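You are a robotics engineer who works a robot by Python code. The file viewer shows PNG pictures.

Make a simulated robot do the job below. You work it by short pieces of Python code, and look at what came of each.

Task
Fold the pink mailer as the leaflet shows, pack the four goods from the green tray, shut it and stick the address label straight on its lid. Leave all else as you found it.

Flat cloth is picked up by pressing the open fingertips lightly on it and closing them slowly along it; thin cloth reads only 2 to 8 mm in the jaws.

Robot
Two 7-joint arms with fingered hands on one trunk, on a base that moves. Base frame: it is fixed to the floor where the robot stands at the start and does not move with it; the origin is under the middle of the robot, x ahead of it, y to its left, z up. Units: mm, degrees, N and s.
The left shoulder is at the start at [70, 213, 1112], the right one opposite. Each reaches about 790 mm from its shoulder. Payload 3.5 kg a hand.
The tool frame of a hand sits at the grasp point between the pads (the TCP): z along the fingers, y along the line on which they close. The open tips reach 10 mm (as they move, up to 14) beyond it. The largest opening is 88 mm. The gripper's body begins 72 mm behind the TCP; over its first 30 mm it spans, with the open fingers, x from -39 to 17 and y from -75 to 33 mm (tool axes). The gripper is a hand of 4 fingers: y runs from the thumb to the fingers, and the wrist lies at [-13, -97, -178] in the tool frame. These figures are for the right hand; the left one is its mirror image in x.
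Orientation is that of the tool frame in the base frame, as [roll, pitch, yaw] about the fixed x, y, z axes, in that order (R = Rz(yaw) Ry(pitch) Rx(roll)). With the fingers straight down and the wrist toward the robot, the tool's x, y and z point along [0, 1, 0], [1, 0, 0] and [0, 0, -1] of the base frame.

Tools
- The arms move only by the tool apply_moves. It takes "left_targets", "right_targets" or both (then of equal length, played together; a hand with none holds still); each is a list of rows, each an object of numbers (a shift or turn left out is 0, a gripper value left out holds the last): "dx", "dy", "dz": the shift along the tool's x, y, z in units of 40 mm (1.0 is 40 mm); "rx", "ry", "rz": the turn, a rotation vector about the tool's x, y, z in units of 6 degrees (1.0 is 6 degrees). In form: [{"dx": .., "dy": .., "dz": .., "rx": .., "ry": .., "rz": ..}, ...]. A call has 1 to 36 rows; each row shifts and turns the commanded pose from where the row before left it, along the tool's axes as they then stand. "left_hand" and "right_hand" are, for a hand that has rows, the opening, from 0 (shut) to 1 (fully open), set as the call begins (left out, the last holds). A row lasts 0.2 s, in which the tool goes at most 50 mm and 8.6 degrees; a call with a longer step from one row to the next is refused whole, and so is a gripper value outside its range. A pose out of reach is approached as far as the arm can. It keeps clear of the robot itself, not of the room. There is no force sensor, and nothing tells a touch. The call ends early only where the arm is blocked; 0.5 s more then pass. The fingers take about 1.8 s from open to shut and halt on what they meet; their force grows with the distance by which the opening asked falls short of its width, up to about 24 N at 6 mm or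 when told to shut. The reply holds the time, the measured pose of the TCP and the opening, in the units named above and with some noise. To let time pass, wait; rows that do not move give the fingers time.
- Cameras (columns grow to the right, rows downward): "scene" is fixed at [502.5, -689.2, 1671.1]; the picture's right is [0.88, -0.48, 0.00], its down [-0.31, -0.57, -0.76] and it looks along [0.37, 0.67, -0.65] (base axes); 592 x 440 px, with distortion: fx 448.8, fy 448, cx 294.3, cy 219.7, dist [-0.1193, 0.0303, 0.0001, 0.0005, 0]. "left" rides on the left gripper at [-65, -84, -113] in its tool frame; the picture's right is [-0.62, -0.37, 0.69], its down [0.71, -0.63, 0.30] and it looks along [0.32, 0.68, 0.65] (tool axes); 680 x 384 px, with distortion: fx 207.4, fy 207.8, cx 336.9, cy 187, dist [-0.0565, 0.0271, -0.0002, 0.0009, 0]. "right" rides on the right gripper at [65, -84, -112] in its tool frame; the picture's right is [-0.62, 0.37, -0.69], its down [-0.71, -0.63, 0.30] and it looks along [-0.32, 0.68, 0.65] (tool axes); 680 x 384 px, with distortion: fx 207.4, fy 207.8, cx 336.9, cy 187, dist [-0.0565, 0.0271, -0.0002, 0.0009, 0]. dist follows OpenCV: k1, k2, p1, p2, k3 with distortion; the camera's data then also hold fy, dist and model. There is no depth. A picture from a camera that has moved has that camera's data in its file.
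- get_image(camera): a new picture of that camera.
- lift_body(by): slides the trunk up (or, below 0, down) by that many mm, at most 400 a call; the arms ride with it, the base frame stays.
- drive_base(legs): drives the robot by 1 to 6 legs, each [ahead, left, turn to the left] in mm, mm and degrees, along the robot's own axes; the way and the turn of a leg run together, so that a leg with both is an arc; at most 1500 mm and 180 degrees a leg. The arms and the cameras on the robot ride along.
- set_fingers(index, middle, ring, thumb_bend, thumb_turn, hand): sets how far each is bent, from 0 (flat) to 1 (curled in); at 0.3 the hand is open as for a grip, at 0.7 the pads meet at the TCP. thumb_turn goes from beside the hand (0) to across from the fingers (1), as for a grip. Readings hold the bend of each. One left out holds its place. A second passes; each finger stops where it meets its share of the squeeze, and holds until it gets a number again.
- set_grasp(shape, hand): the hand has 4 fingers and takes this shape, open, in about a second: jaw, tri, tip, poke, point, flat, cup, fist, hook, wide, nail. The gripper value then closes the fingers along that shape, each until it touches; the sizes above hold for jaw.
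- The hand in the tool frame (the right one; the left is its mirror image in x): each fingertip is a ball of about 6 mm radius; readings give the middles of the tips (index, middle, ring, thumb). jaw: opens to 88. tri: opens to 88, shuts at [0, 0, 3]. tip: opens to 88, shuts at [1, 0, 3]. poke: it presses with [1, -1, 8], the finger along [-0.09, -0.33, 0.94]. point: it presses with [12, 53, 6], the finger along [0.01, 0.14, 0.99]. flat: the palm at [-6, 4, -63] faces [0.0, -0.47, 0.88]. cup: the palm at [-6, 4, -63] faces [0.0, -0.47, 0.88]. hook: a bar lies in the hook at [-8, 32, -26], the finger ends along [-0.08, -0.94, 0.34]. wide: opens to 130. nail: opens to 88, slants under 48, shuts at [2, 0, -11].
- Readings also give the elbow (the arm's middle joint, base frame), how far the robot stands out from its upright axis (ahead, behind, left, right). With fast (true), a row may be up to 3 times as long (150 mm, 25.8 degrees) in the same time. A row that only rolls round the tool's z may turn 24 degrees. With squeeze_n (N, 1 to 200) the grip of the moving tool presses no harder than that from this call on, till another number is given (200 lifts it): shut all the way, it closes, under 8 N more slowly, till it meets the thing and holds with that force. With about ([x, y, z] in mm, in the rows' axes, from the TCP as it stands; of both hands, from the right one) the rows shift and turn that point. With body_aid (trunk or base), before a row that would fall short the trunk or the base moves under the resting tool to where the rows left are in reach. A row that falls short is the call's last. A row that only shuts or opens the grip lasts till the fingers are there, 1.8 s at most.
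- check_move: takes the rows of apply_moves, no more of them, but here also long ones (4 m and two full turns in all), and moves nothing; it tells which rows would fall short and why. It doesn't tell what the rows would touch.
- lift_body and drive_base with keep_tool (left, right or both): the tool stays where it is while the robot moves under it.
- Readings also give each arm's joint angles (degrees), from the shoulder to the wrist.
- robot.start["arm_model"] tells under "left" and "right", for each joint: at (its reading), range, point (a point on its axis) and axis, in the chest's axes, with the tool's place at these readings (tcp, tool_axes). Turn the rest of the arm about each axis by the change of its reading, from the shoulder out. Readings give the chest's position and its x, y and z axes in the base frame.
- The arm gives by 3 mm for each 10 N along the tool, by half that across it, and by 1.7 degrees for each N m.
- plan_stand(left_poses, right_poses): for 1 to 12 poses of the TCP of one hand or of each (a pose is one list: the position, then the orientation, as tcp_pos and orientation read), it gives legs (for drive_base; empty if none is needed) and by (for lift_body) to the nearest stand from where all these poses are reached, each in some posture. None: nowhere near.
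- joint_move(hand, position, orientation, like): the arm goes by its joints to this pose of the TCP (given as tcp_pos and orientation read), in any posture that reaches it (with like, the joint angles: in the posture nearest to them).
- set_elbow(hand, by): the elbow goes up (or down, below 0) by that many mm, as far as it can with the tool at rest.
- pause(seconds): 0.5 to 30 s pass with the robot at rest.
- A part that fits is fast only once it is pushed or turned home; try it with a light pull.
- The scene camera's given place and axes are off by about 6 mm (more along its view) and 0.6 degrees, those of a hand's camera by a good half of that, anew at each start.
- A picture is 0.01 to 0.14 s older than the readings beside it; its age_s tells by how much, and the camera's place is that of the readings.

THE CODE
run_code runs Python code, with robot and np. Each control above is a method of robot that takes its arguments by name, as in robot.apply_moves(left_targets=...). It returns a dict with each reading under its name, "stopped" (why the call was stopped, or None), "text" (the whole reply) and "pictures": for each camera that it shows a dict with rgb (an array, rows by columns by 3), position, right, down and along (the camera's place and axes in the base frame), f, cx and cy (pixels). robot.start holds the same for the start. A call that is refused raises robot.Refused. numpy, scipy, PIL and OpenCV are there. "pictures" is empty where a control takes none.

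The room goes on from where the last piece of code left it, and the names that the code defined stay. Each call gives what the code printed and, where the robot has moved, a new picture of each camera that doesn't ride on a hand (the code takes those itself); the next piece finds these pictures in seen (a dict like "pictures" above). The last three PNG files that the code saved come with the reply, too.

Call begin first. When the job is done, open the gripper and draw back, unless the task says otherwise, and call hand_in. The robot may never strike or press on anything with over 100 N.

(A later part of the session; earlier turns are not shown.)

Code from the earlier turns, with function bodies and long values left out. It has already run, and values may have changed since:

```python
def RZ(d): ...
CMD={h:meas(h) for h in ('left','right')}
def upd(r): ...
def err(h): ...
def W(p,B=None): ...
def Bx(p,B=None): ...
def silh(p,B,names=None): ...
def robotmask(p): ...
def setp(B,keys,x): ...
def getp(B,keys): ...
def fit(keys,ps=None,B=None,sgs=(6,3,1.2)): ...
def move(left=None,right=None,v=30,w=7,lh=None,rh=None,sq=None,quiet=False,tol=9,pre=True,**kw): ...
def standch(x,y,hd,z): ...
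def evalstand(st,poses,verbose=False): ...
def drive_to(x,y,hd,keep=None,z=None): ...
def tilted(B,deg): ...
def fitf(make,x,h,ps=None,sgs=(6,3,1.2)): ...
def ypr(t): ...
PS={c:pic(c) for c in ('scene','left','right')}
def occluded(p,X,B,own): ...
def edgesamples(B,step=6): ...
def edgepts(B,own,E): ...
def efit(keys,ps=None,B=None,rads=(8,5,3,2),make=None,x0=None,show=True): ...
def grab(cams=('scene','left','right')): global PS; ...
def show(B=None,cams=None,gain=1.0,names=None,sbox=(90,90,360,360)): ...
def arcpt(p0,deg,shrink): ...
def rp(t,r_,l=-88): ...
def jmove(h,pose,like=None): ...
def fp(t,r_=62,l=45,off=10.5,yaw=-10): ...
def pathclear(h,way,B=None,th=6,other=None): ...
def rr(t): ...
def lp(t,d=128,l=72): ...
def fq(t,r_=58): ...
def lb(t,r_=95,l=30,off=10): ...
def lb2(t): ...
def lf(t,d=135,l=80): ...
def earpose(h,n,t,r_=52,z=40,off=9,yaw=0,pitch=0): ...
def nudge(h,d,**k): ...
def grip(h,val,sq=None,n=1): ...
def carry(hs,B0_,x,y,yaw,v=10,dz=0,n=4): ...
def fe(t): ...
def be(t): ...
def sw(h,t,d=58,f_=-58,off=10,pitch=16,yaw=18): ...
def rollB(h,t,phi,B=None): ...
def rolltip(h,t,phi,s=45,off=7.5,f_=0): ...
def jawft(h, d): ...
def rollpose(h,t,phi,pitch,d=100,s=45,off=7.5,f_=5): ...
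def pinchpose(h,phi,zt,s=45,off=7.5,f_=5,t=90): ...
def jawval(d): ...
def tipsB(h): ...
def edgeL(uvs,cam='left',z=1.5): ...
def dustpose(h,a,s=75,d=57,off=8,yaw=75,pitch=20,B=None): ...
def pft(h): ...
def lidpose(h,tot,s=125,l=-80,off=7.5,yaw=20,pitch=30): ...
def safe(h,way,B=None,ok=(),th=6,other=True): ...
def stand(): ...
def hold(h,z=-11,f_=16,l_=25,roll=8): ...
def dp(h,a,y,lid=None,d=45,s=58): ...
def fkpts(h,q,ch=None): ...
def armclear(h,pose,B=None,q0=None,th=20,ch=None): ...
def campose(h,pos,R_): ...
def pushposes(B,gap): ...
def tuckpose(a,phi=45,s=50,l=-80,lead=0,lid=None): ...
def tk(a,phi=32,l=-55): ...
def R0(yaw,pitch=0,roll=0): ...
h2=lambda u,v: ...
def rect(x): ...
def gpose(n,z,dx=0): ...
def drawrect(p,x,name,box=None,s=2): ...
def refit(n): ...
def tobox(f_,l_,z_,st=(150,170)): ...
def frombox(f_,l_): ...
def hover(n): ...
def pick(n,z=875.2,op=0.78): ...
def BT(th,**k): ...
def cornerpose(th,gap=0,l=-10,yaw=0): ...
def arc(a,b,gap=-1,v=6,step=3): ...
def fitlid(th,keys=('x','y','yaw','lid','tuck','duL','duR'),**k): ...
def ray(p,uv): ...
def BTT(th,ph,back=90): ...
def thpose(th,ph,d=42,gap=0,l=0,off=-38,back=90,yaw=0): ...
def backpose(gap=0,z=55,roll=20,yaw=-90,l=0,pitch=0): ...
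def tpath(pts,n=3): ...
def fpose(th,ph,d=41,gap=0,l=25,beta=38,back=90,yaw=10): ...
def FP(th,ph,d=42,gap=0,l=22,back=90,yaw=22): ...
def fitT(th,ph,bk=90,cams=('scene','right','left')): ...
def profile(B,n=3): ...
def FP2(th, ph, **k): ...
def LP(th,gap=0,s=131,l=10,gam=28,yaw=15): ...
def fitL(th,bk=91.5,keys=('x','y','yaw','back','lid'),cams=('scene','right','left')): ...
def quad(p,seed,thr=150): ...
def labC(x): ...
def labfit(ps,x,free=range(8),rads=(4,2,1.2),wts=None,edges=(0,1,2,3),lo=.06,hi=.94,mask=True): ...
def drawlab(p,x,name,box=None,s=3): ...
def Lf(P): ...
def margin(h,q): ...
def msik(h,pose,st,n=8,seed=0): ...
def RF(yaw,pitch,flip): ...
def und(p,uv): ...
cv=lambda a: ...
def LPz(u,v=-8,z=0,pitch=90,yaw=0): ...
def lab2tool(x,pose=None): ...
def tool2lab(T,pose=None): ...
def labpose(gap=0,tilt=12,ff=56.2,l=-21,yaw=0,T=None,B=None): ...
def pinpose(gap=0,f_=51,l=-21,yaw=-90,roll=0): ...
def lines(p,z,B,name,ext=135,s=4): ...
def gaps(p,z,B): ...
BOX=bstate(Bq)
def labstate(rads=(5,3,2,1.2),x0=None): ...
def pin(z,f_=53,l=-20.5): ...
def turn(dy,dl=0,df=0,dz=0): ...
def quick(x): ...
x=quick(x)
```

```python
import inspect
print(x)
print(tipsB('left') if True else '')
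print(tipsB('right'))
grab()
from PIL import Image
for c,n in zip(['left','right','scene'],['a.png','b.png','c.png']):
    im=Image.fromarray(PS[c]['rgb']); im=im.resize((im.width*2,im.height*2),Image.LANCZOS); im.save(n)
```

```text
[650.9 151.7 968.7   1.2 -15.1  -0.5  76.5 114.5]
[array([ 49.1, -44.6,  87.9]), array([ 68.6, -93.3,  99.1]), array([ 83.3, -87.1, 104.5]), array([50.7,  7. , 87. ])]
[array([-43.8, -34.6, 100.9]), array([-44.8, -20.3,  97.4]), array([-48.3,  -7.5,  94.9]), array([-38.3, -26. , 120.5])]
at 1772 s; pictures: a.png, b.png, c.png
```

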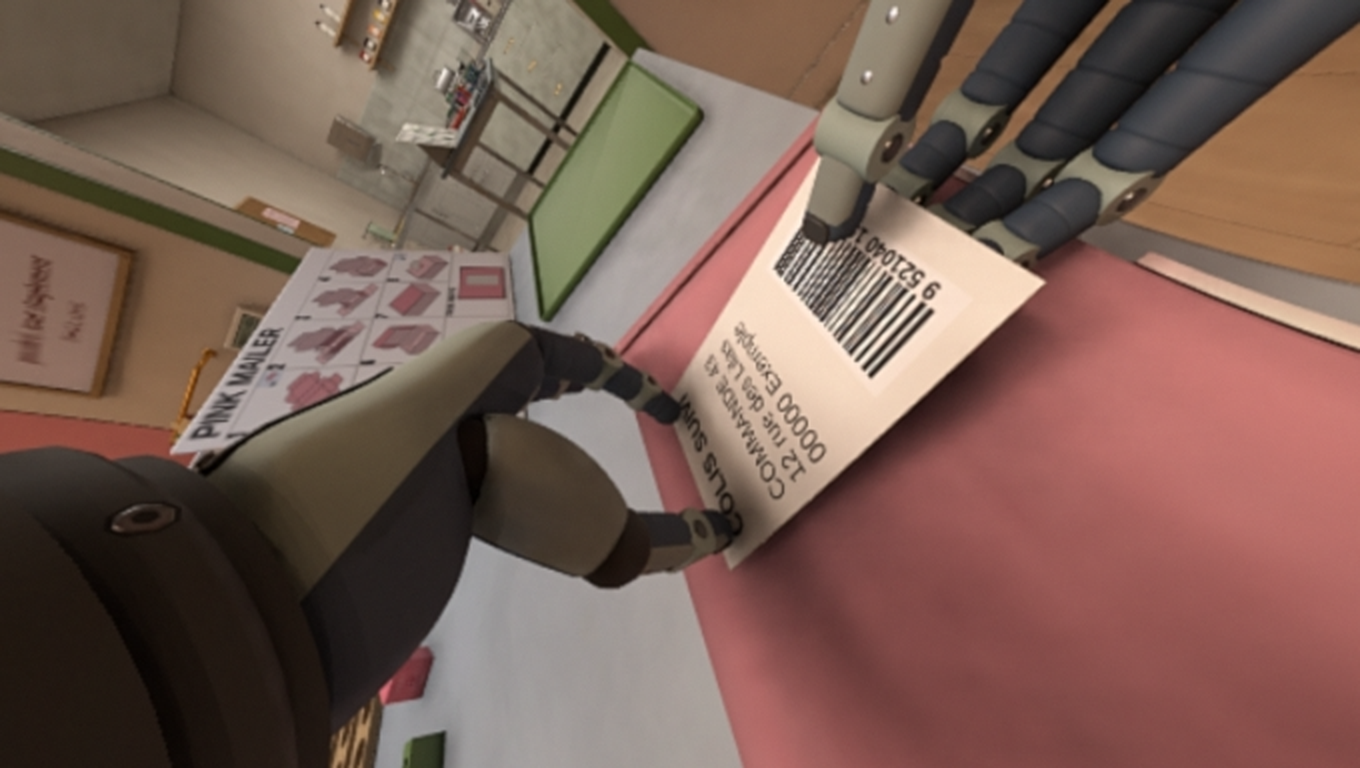

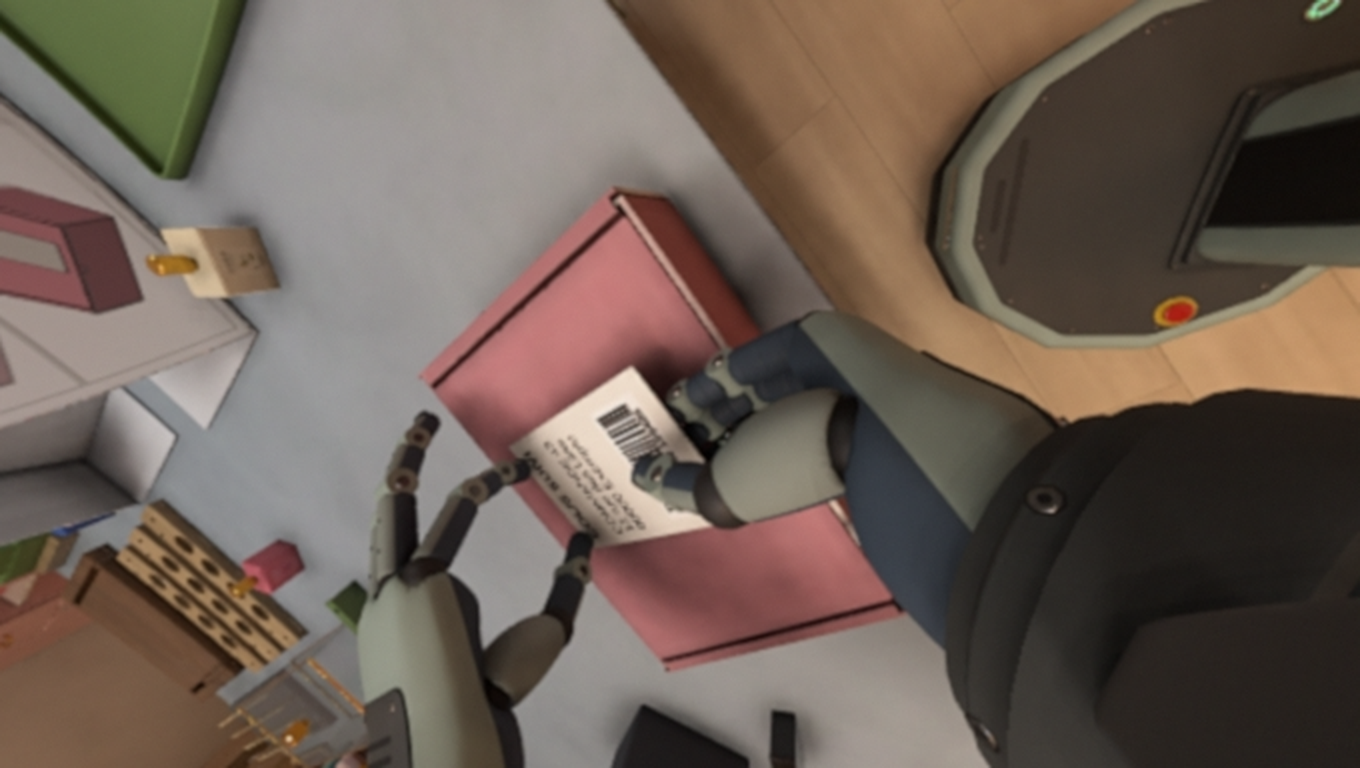

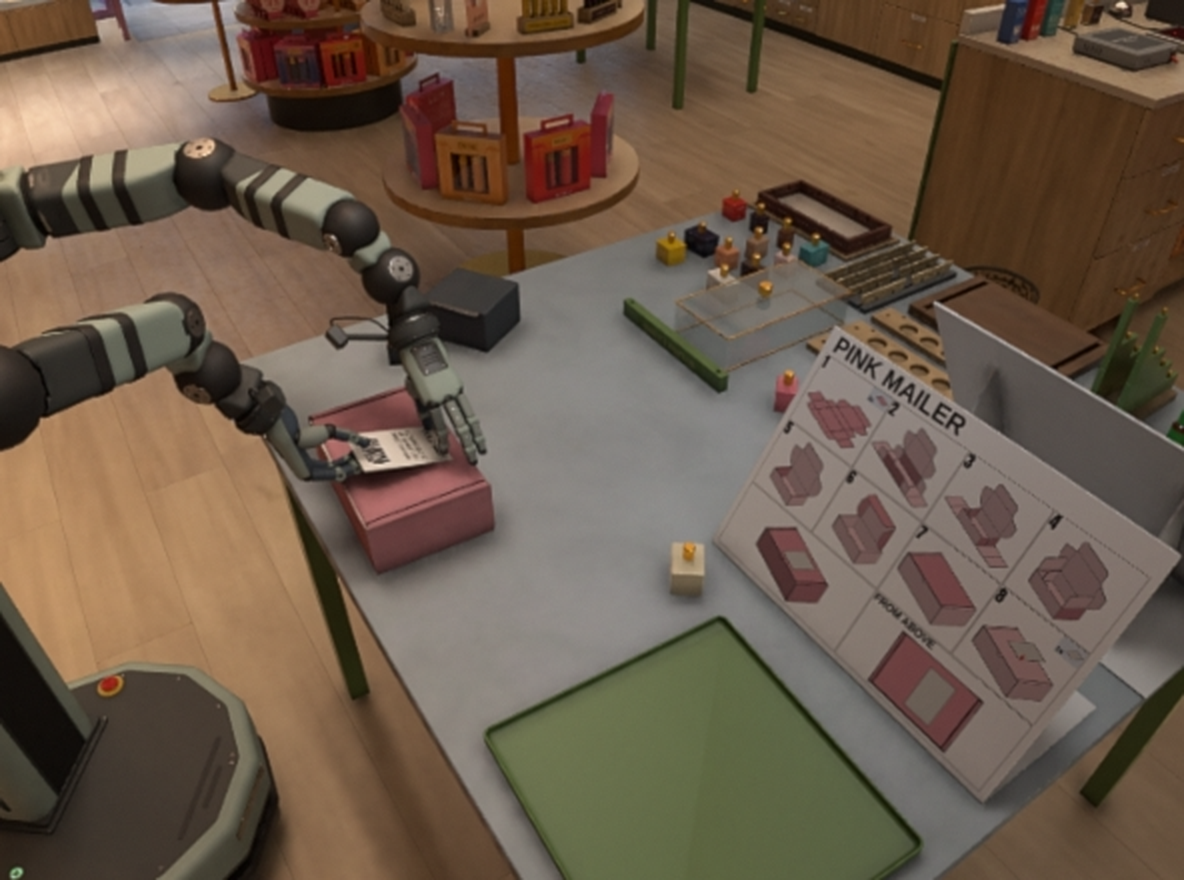

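```python
print(err('left'),err('right'))
nudge('right',RZ(BOX['yaw'])@[-5,0,0],v=1.0)
x=quick(x)
print(tipsB('left'));print(tipsB('right'));print(err('left'),err('right'))
for c,n in zip(['left','right'],['a.png','b.png']):
    im=Image.fromarray(PS[c]['rgb']); im=im.resize((im.width*2,im.height*2),Image.LANCZOS); im.save(n)
```

```text
(array([-0.3,  1. ,  4.4]), array([-0.1, -0.4, -0.2])) (array([ 0.5, -0.9,  0.2]), array([-0.3, -0.1,  0.1]))
right [653.3 147.6 972.3] err [-0.6  2.2  0.3] [-0.3 -0.1  0.2] gap 11.8
[650.2 153.4 967.8   0.5 -14.4  -0.1  76.5 114.5] n [51, 61, 54] med 0.21
[[-53.1, -57.0, 106.4], [-53.1, 19.5, 106.2], [57.8, 19.4, 77.7], [57.8, -57.1, 77.9]] edge yaw -0.0
[array([ 49. , -44.6,  87.8]), array([ 68.5, -93.3,  99. ]), array([ 83.2, -87.1, 104.4]), array([50.6,  7. , 86.9])]
[array([-50.6, -31.7, 100.2]), array([-50.1, -17.7,  98.4]), array([-54.4,  -4.5,  95. ]), array([-44.4, -22.9, 120.6])]
(array([-0.4,  1. ,  4.3]), array([-0.1, -0.4, -0.2])) (array([-0.6,  2.2,  0.3]), array([-0.3, -0.1,  0.2]))
at 1773 s; pictures: scene, a.png, b.png
```

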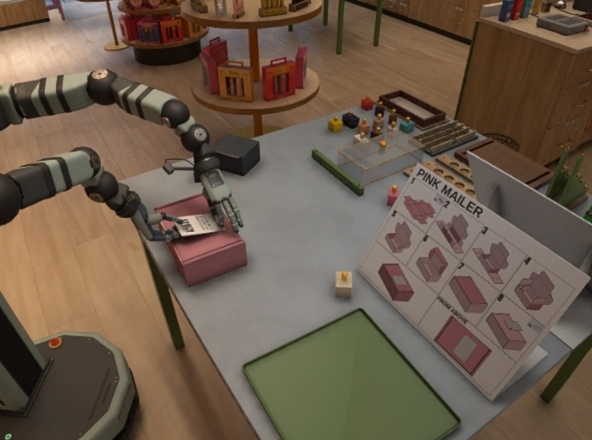

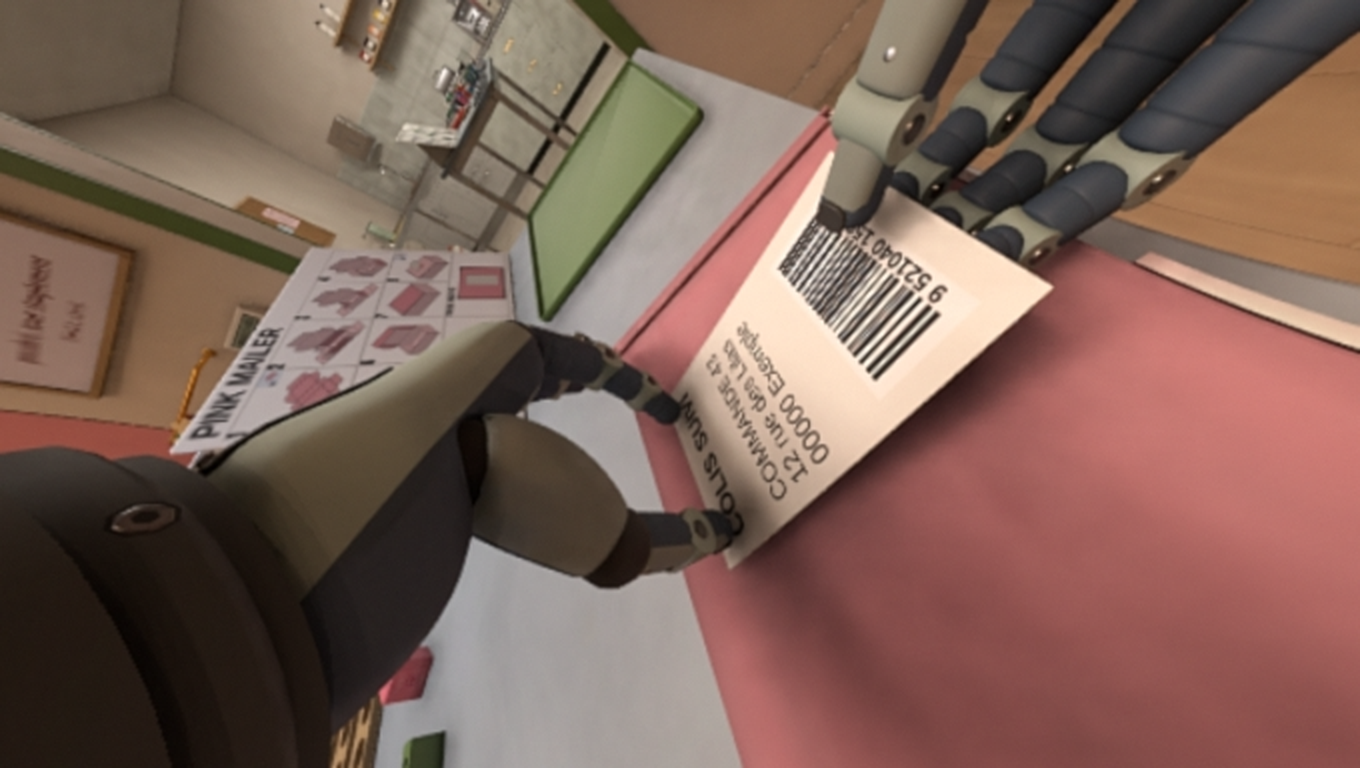

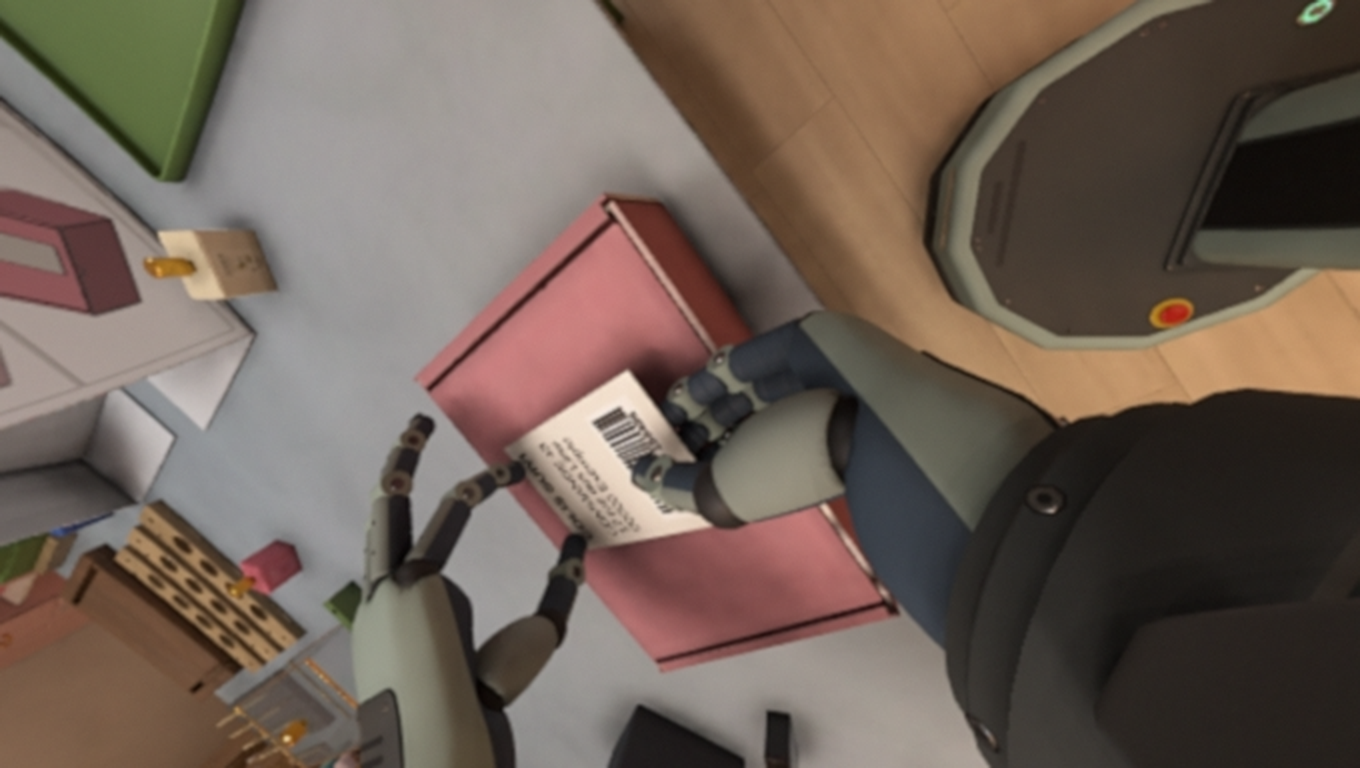

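```python
pl,Rl=CMD['left']; pr,Rr=CMD['right']
move(left=(pl+[0,0,-0.7],Rl),right=(pr+RZ(BOX['yaw'])@[-6,0,0],Rr),v=1.0)
grab()
print(tipsB('left'));print(tipsB('right'));print(err('left'),err('right'))
for c,n in zip(['left','right'],['a.png','b.png']):
    im=Image.fromarray(PS[c]['rgb']); im=im.resize((im.width*2,im.height*2),Image.LANCZOS); im.save(n)
```

```text
left [755.3 153.4 952.3] err [-0.3  0.7  4.7] [-0.1 -0.4 -0.2] gap 37.0
right [647.6 147.1 973.6] err [-0.3  1.7  1.6] [-0.2 -0.1  0.2] gap 11.3
[array([ 49.1, -44.9,  87.5]), array([ 68.6, -93.6,  98.7]), array([ 83.3, -87.4, 104.1]), array([49.9,  6.8, 87.9])]
[array([-56.3, -32.1, 101.5]), array([-55.8, -18.1,  99.7]), array([-60.1,  -4.9,  96.4]), array([-50.1, -23.4, 121.9])]
(array([-0.3,  0.7,  4.7]), array([-0.1, -0.4, -0.2])) (array([-0.3,  1.7,  1.6]), array([-0.2, -0.1,  0.2]))
at 1775 s; pictures: scene, a.png, b.png
```

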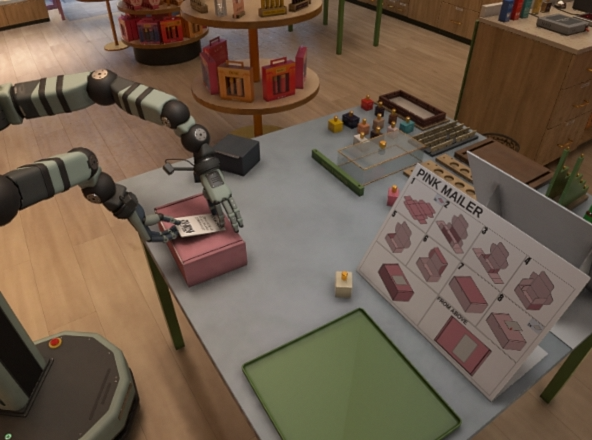

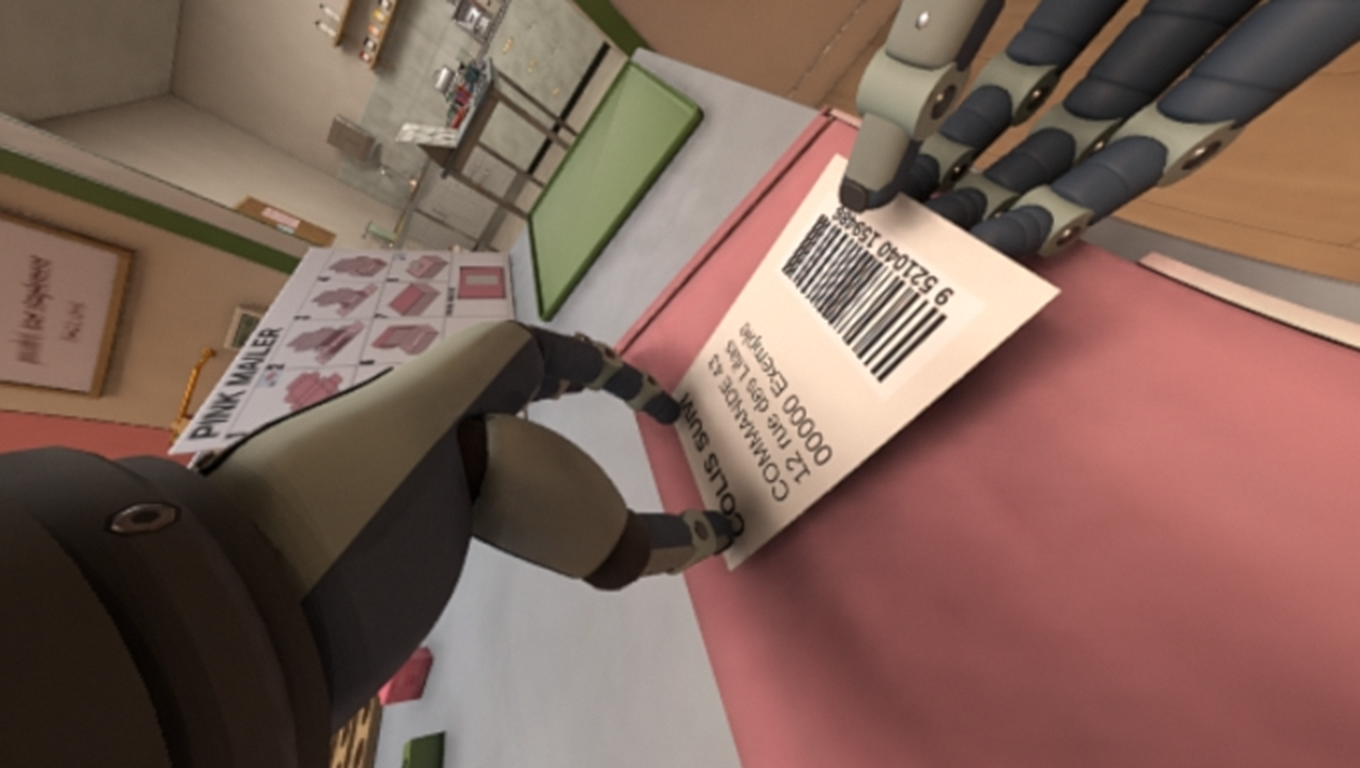

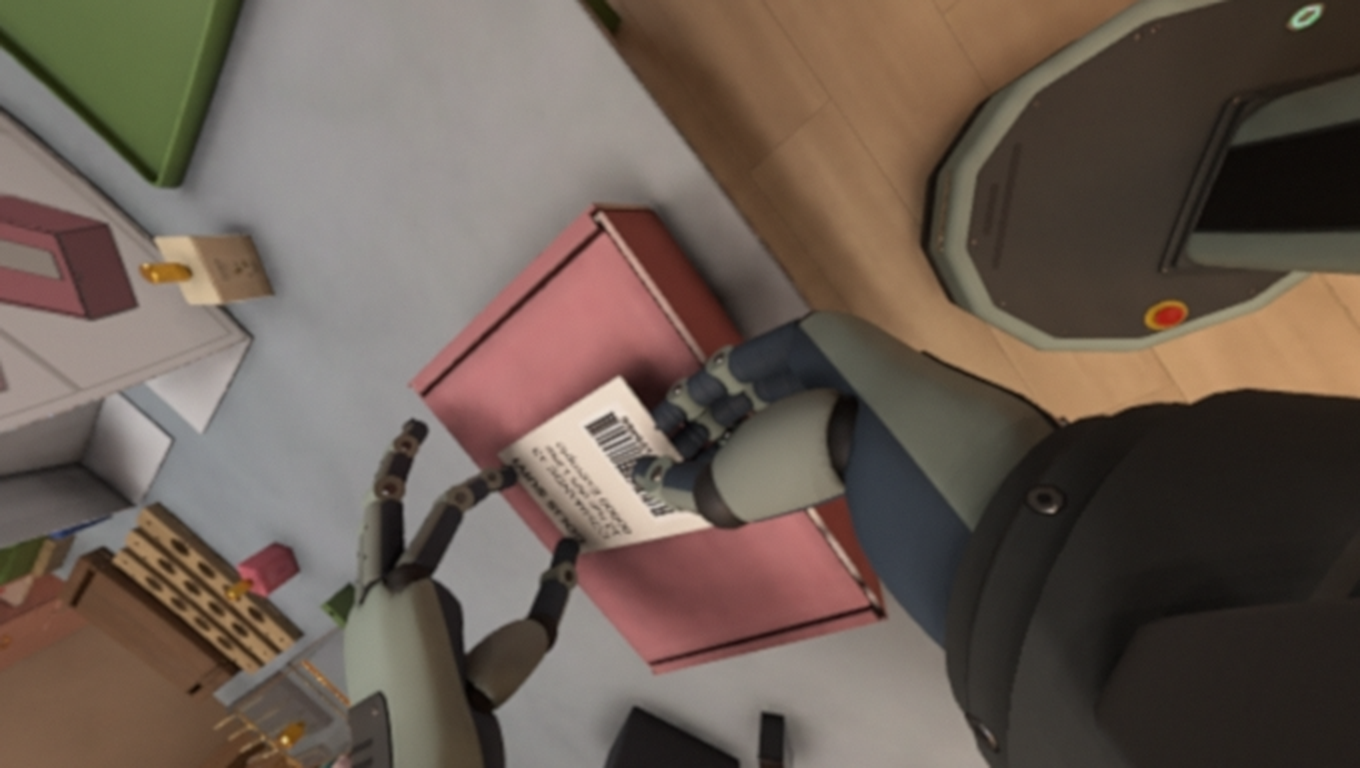

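```python
nudge('right',RZ(BOX['yaw'])@[-12,0,0],v=1.2)
x0=np.array([*W([-56.5,-19,78.3]),0.5,0,0,76.5,114.5])
grab()
print(tipsB('left'));print(tipsB('right'));print(err('left'),err('right'))
x=quick(x0)
for c,n in zip(['left','right'],['a.png','b.png']):
    im=Image.fromarray(PS[c]['rgb']); im=im.resize((im.width*2,im.height*2),Image.LANCZOS); im.save(n)
```

```text
right [635.3 146.5 971.2] err [-0.6  1.2 -0.8] [-0.2 -0.1  0.2] gap 10.4
[array([ 49.5, -45.3,  85.7]), array([ 69. , -94. ,  96.9]), array([ 83.7, -87.8, 102.2]), array([50.5,  6.5, 85.2])]
[array([-68.5, -32.5,  99.9]), array([-69.6, -19.4,  96.6]), array([-72.4,  -5.4,  94. ]), array([-62.4, -23.9, 119.5])]
(array([0.1, 0.3, 2.9]), array([-0.1, -0.3, -0.2])) (array([-0.6,  1.2, -0.8]), array([-0.2, -0.1,  0.2]))
[646.4 150.5 939.    1.6   0.6  -0.2  76.5 114.5] n [76, 79, 49] med 0.11
[[-56.3, -59.9, 77.6], [-57.7, 16.6, 77.3], [56.8, 18.7, 78.5], [58.2, -57.8, 78.8]] edge yaw 1.07
at 1777 s; pictures: scene, a.png, b.png
```

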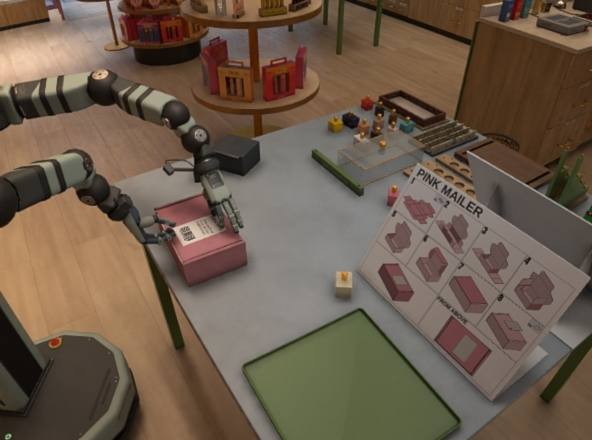

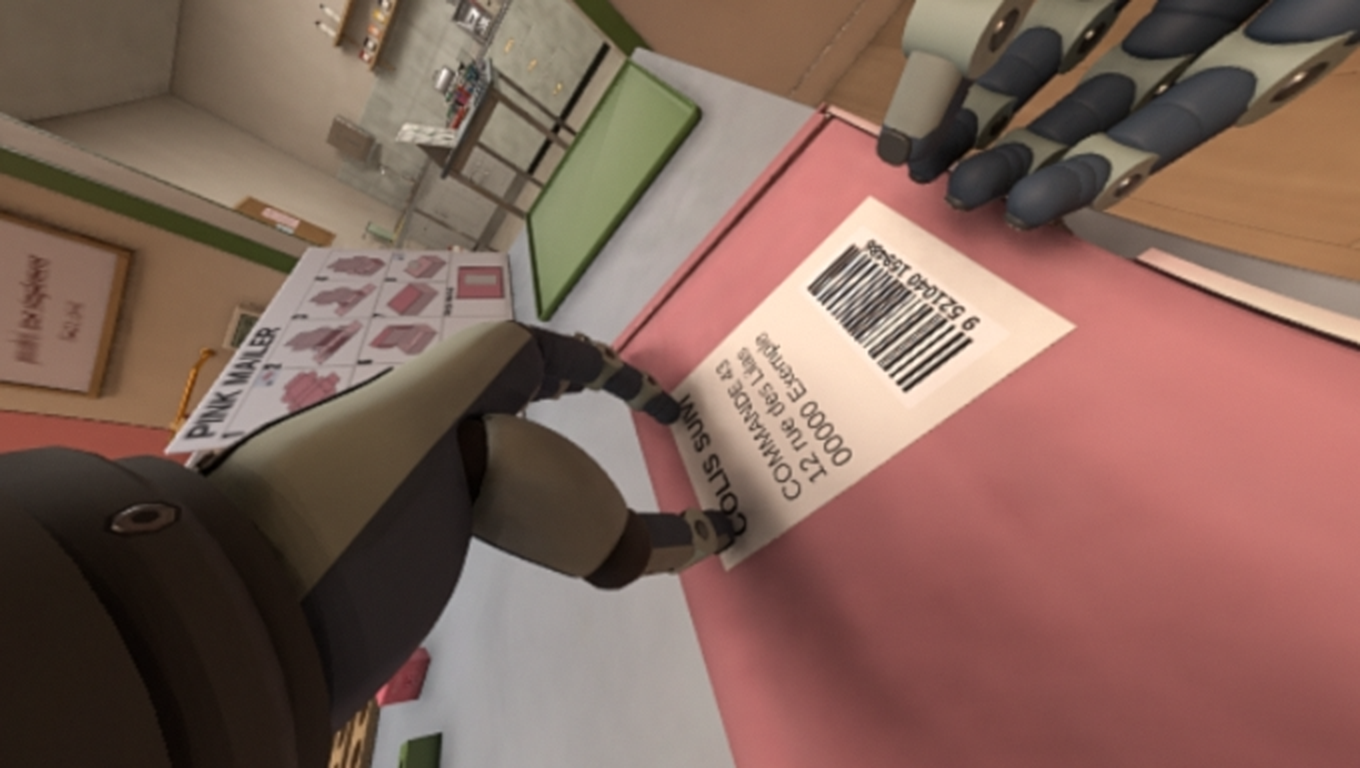

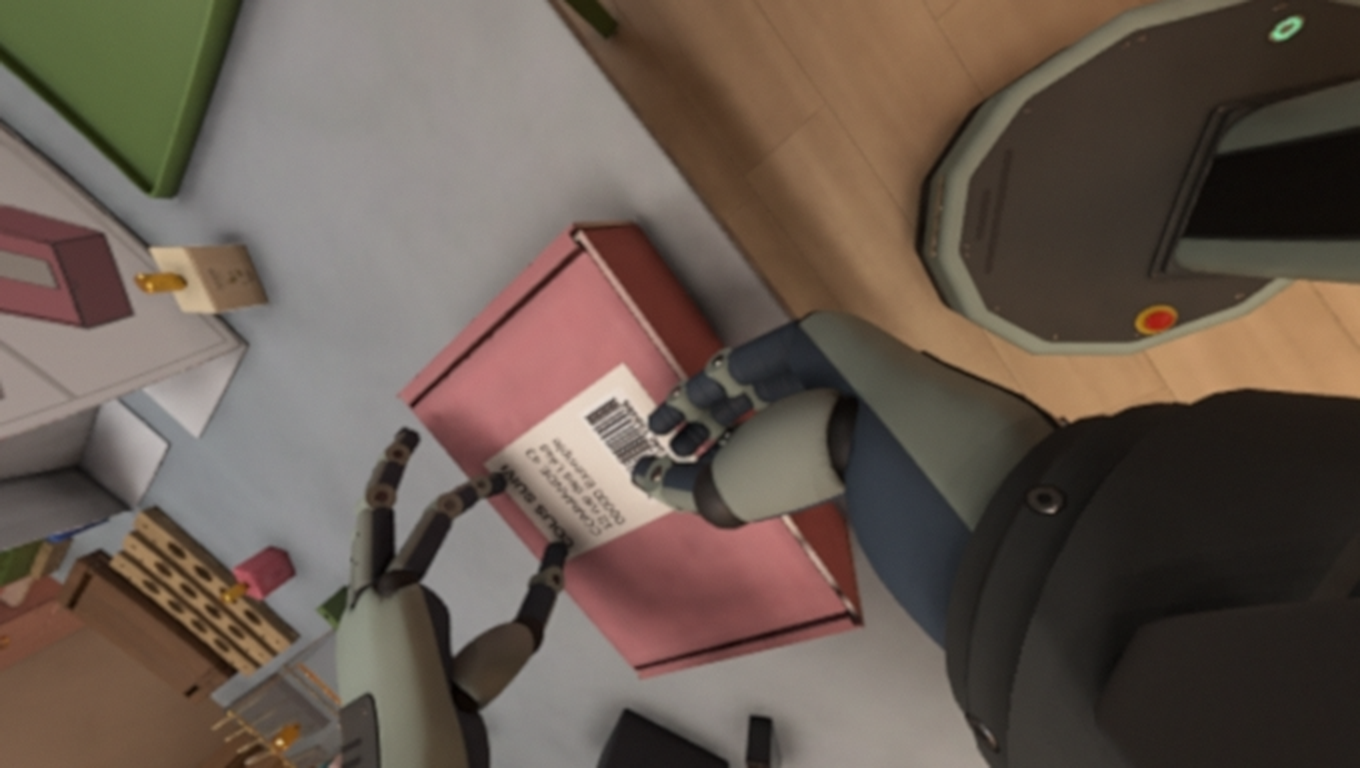

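```python
nudge('right',RZ(BOX['yaw'])@[-25,0,35],v=6)
x=quick(x)
for c,n in zip(['left','right','scene'],['a.png','b.png','c.png']):
    lines(PS[c],78,BOX,n)
```

```text
right [ 611.8  146.5 1007. ] err [ 0.9  1.4 -0. ] [-0.2 -0.2  0.2] gap 10.4
[646.3 150.2 938.7   1.6   0.6  -0.4  76.5 114.5] n [76, 81, 54] med 0.12
[[-56.3, -60.2, 77.5], [-57.7, 16.3, 77.0], [56.7, 18.4, 78.2], [58.2, -58.1, 78.7]] edge yaw 1.05
at 1779 s; pictures: scene, a.png, b.png, c.png
```

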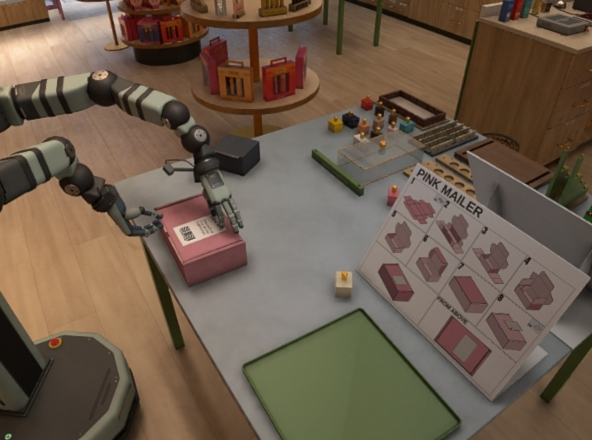

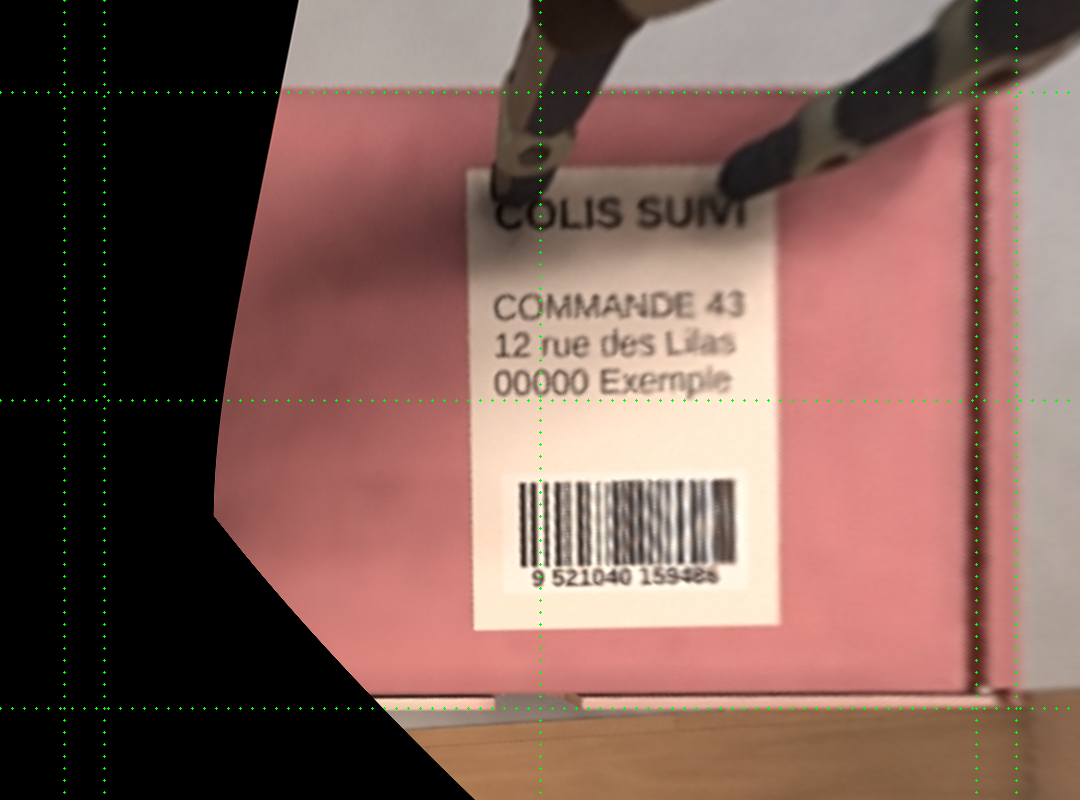

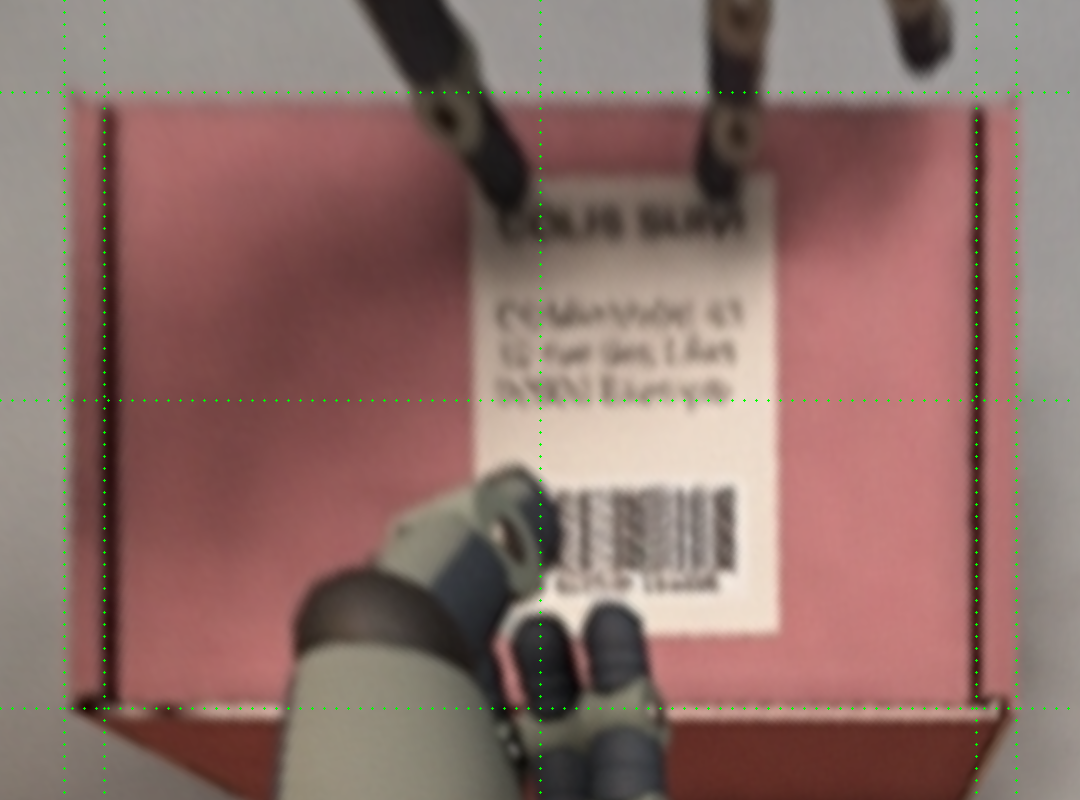

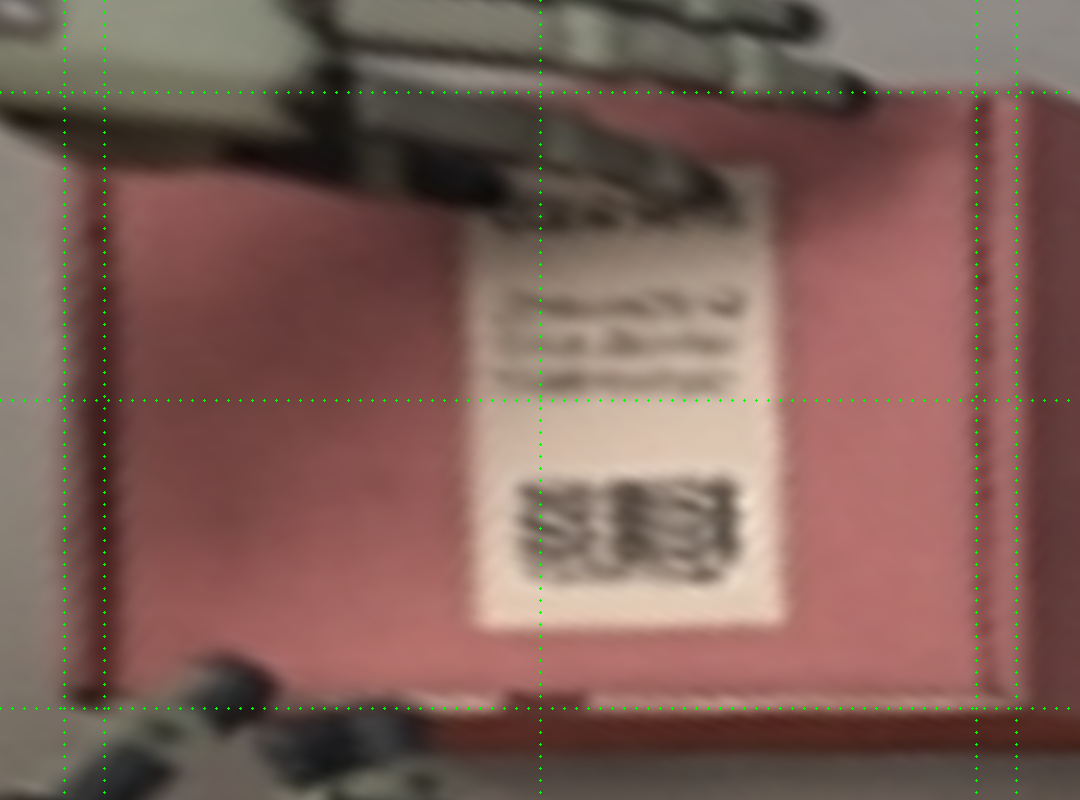

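```python
nudge('right',RZ(BOX['yaw'])@[-15,-20,20],v=10)
print(CMD['left'][0], Bx(CMD['left'][0]))
for i in range(3):
    nudge('left',[0,0,-1.3],v=0.7,quiet=True); t=tipsB('left'); print(t[0],t[3],err('left'))
upd(robot.pause(seconds=1.5))
x=quick(x)
for c,n in zip(['left','right'],['a.png','b.png']):
    lines(PS[c],78,BOX,n)
```

```text
right [ 596.8  125.6 1025.4] err [ 0.8  0.7 -1.6] [-0.2 -0.2  0.1] gap 10.4
[755.6 152.7 947.6] [ 52.3 -20.4  86.1]
[ 49.2 -45.5  85.6] [50.2  6.3 85.1] (array([-0.2,  0.1,  4.1]), array([-0.1, -0.3, -0.2]))
[ 48.9 -44.7  84.3] [50.3  7.4 84.6] (array([-0.5,  0.9,  4.1]), array([-0.1, -0.3, -0.2]))
[ 50.8 -44.9  86.3] [52.   7.  86.3] (array([1.4, 0.8, 7.4]), array([-0.1, -0.3, -0.2]))
[646.9 150.  936.4   1.5   1.5  -0.2  76.5 114.5] n [75, 79, 58] med 0.1
[[-55.8, -60.4, 75.0], [-57.1, 16.1, 74.8], [57.4, 18.0, 77.7], [58.6, -58.5, 77.9]] edge yaw 0.95
at 1784 s; pictures: scene, a.png, b.png
```

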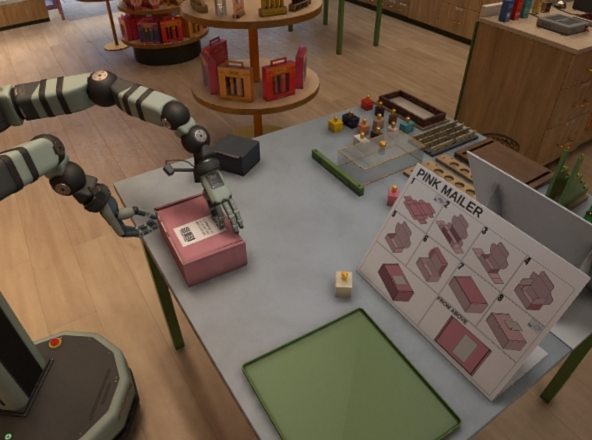

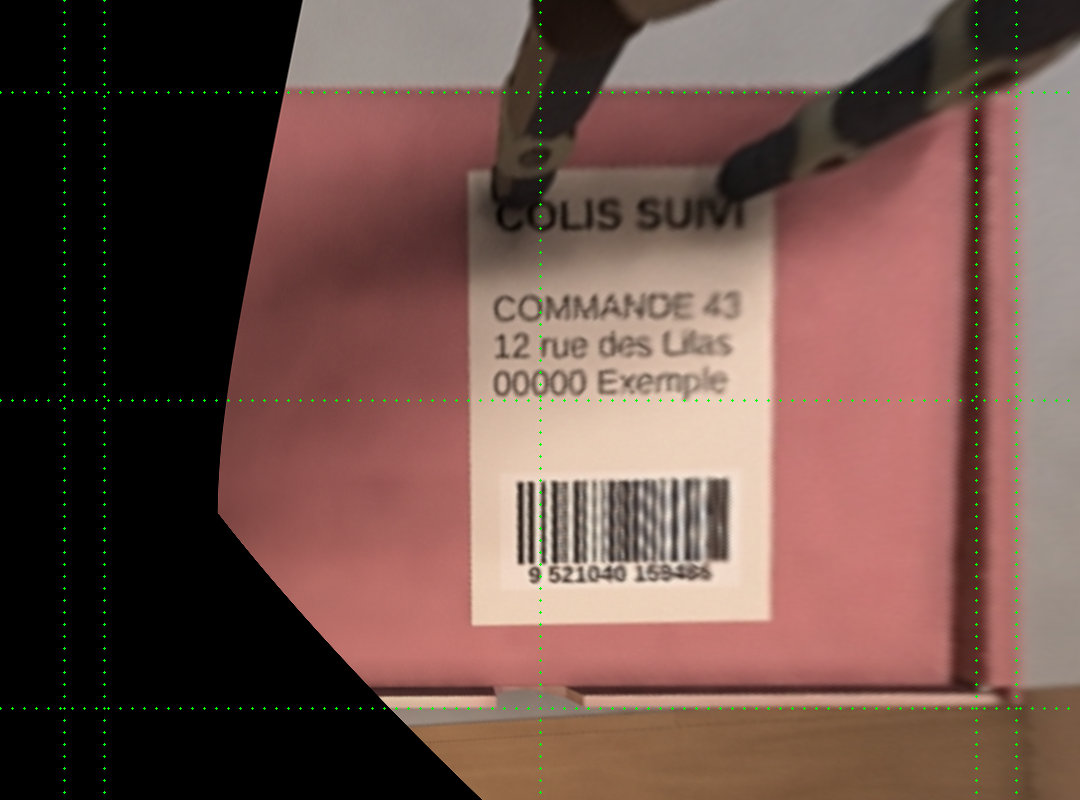

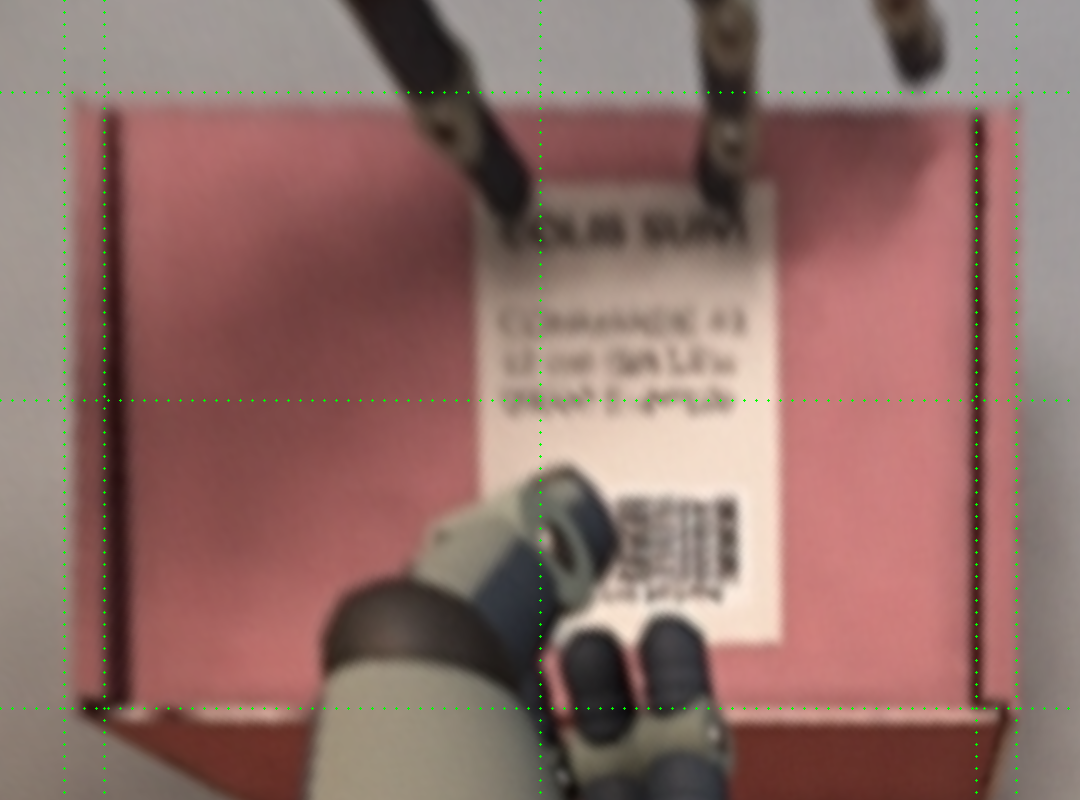

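```python
nudge('left',[0,0,8],v=1.5,quiet=True); nudge('left',[0,0,10],v=4)
t=tipsB('left'); print(t)
upd(robot.pause(seconds=1.0))
x=quick(x)
for c,n in zip(['left','right'],['a.png','b.png']):
    lines(PS[c],78,BOX,n)
```

```text
left [755.7 152.5 963.2] err [ 0.1 -0.2  1.5] [-0.1 -0.2 -0.3] gap 36.7
[array([ 49.5, -45.8,  98.5]), array([ 68.9, -94.5, 109.6]), array([ 83.6, -88.4, 114.9]), array([48.9,  5.6, 98.7])]
[646.5 150.8 935.7   1.4   1.9  -0.3  76.5 114.5] n [76, 82, 51] med 0.11
[[-56.3, -59.6, 74.4], [-57.4, 16.9, 74.0], [57.0, 18.7, 77.7], [58.2, -57.8, 78.1]] edge yaw 0.87
at 1787 s; pictures: scene, a.png, b.png
```

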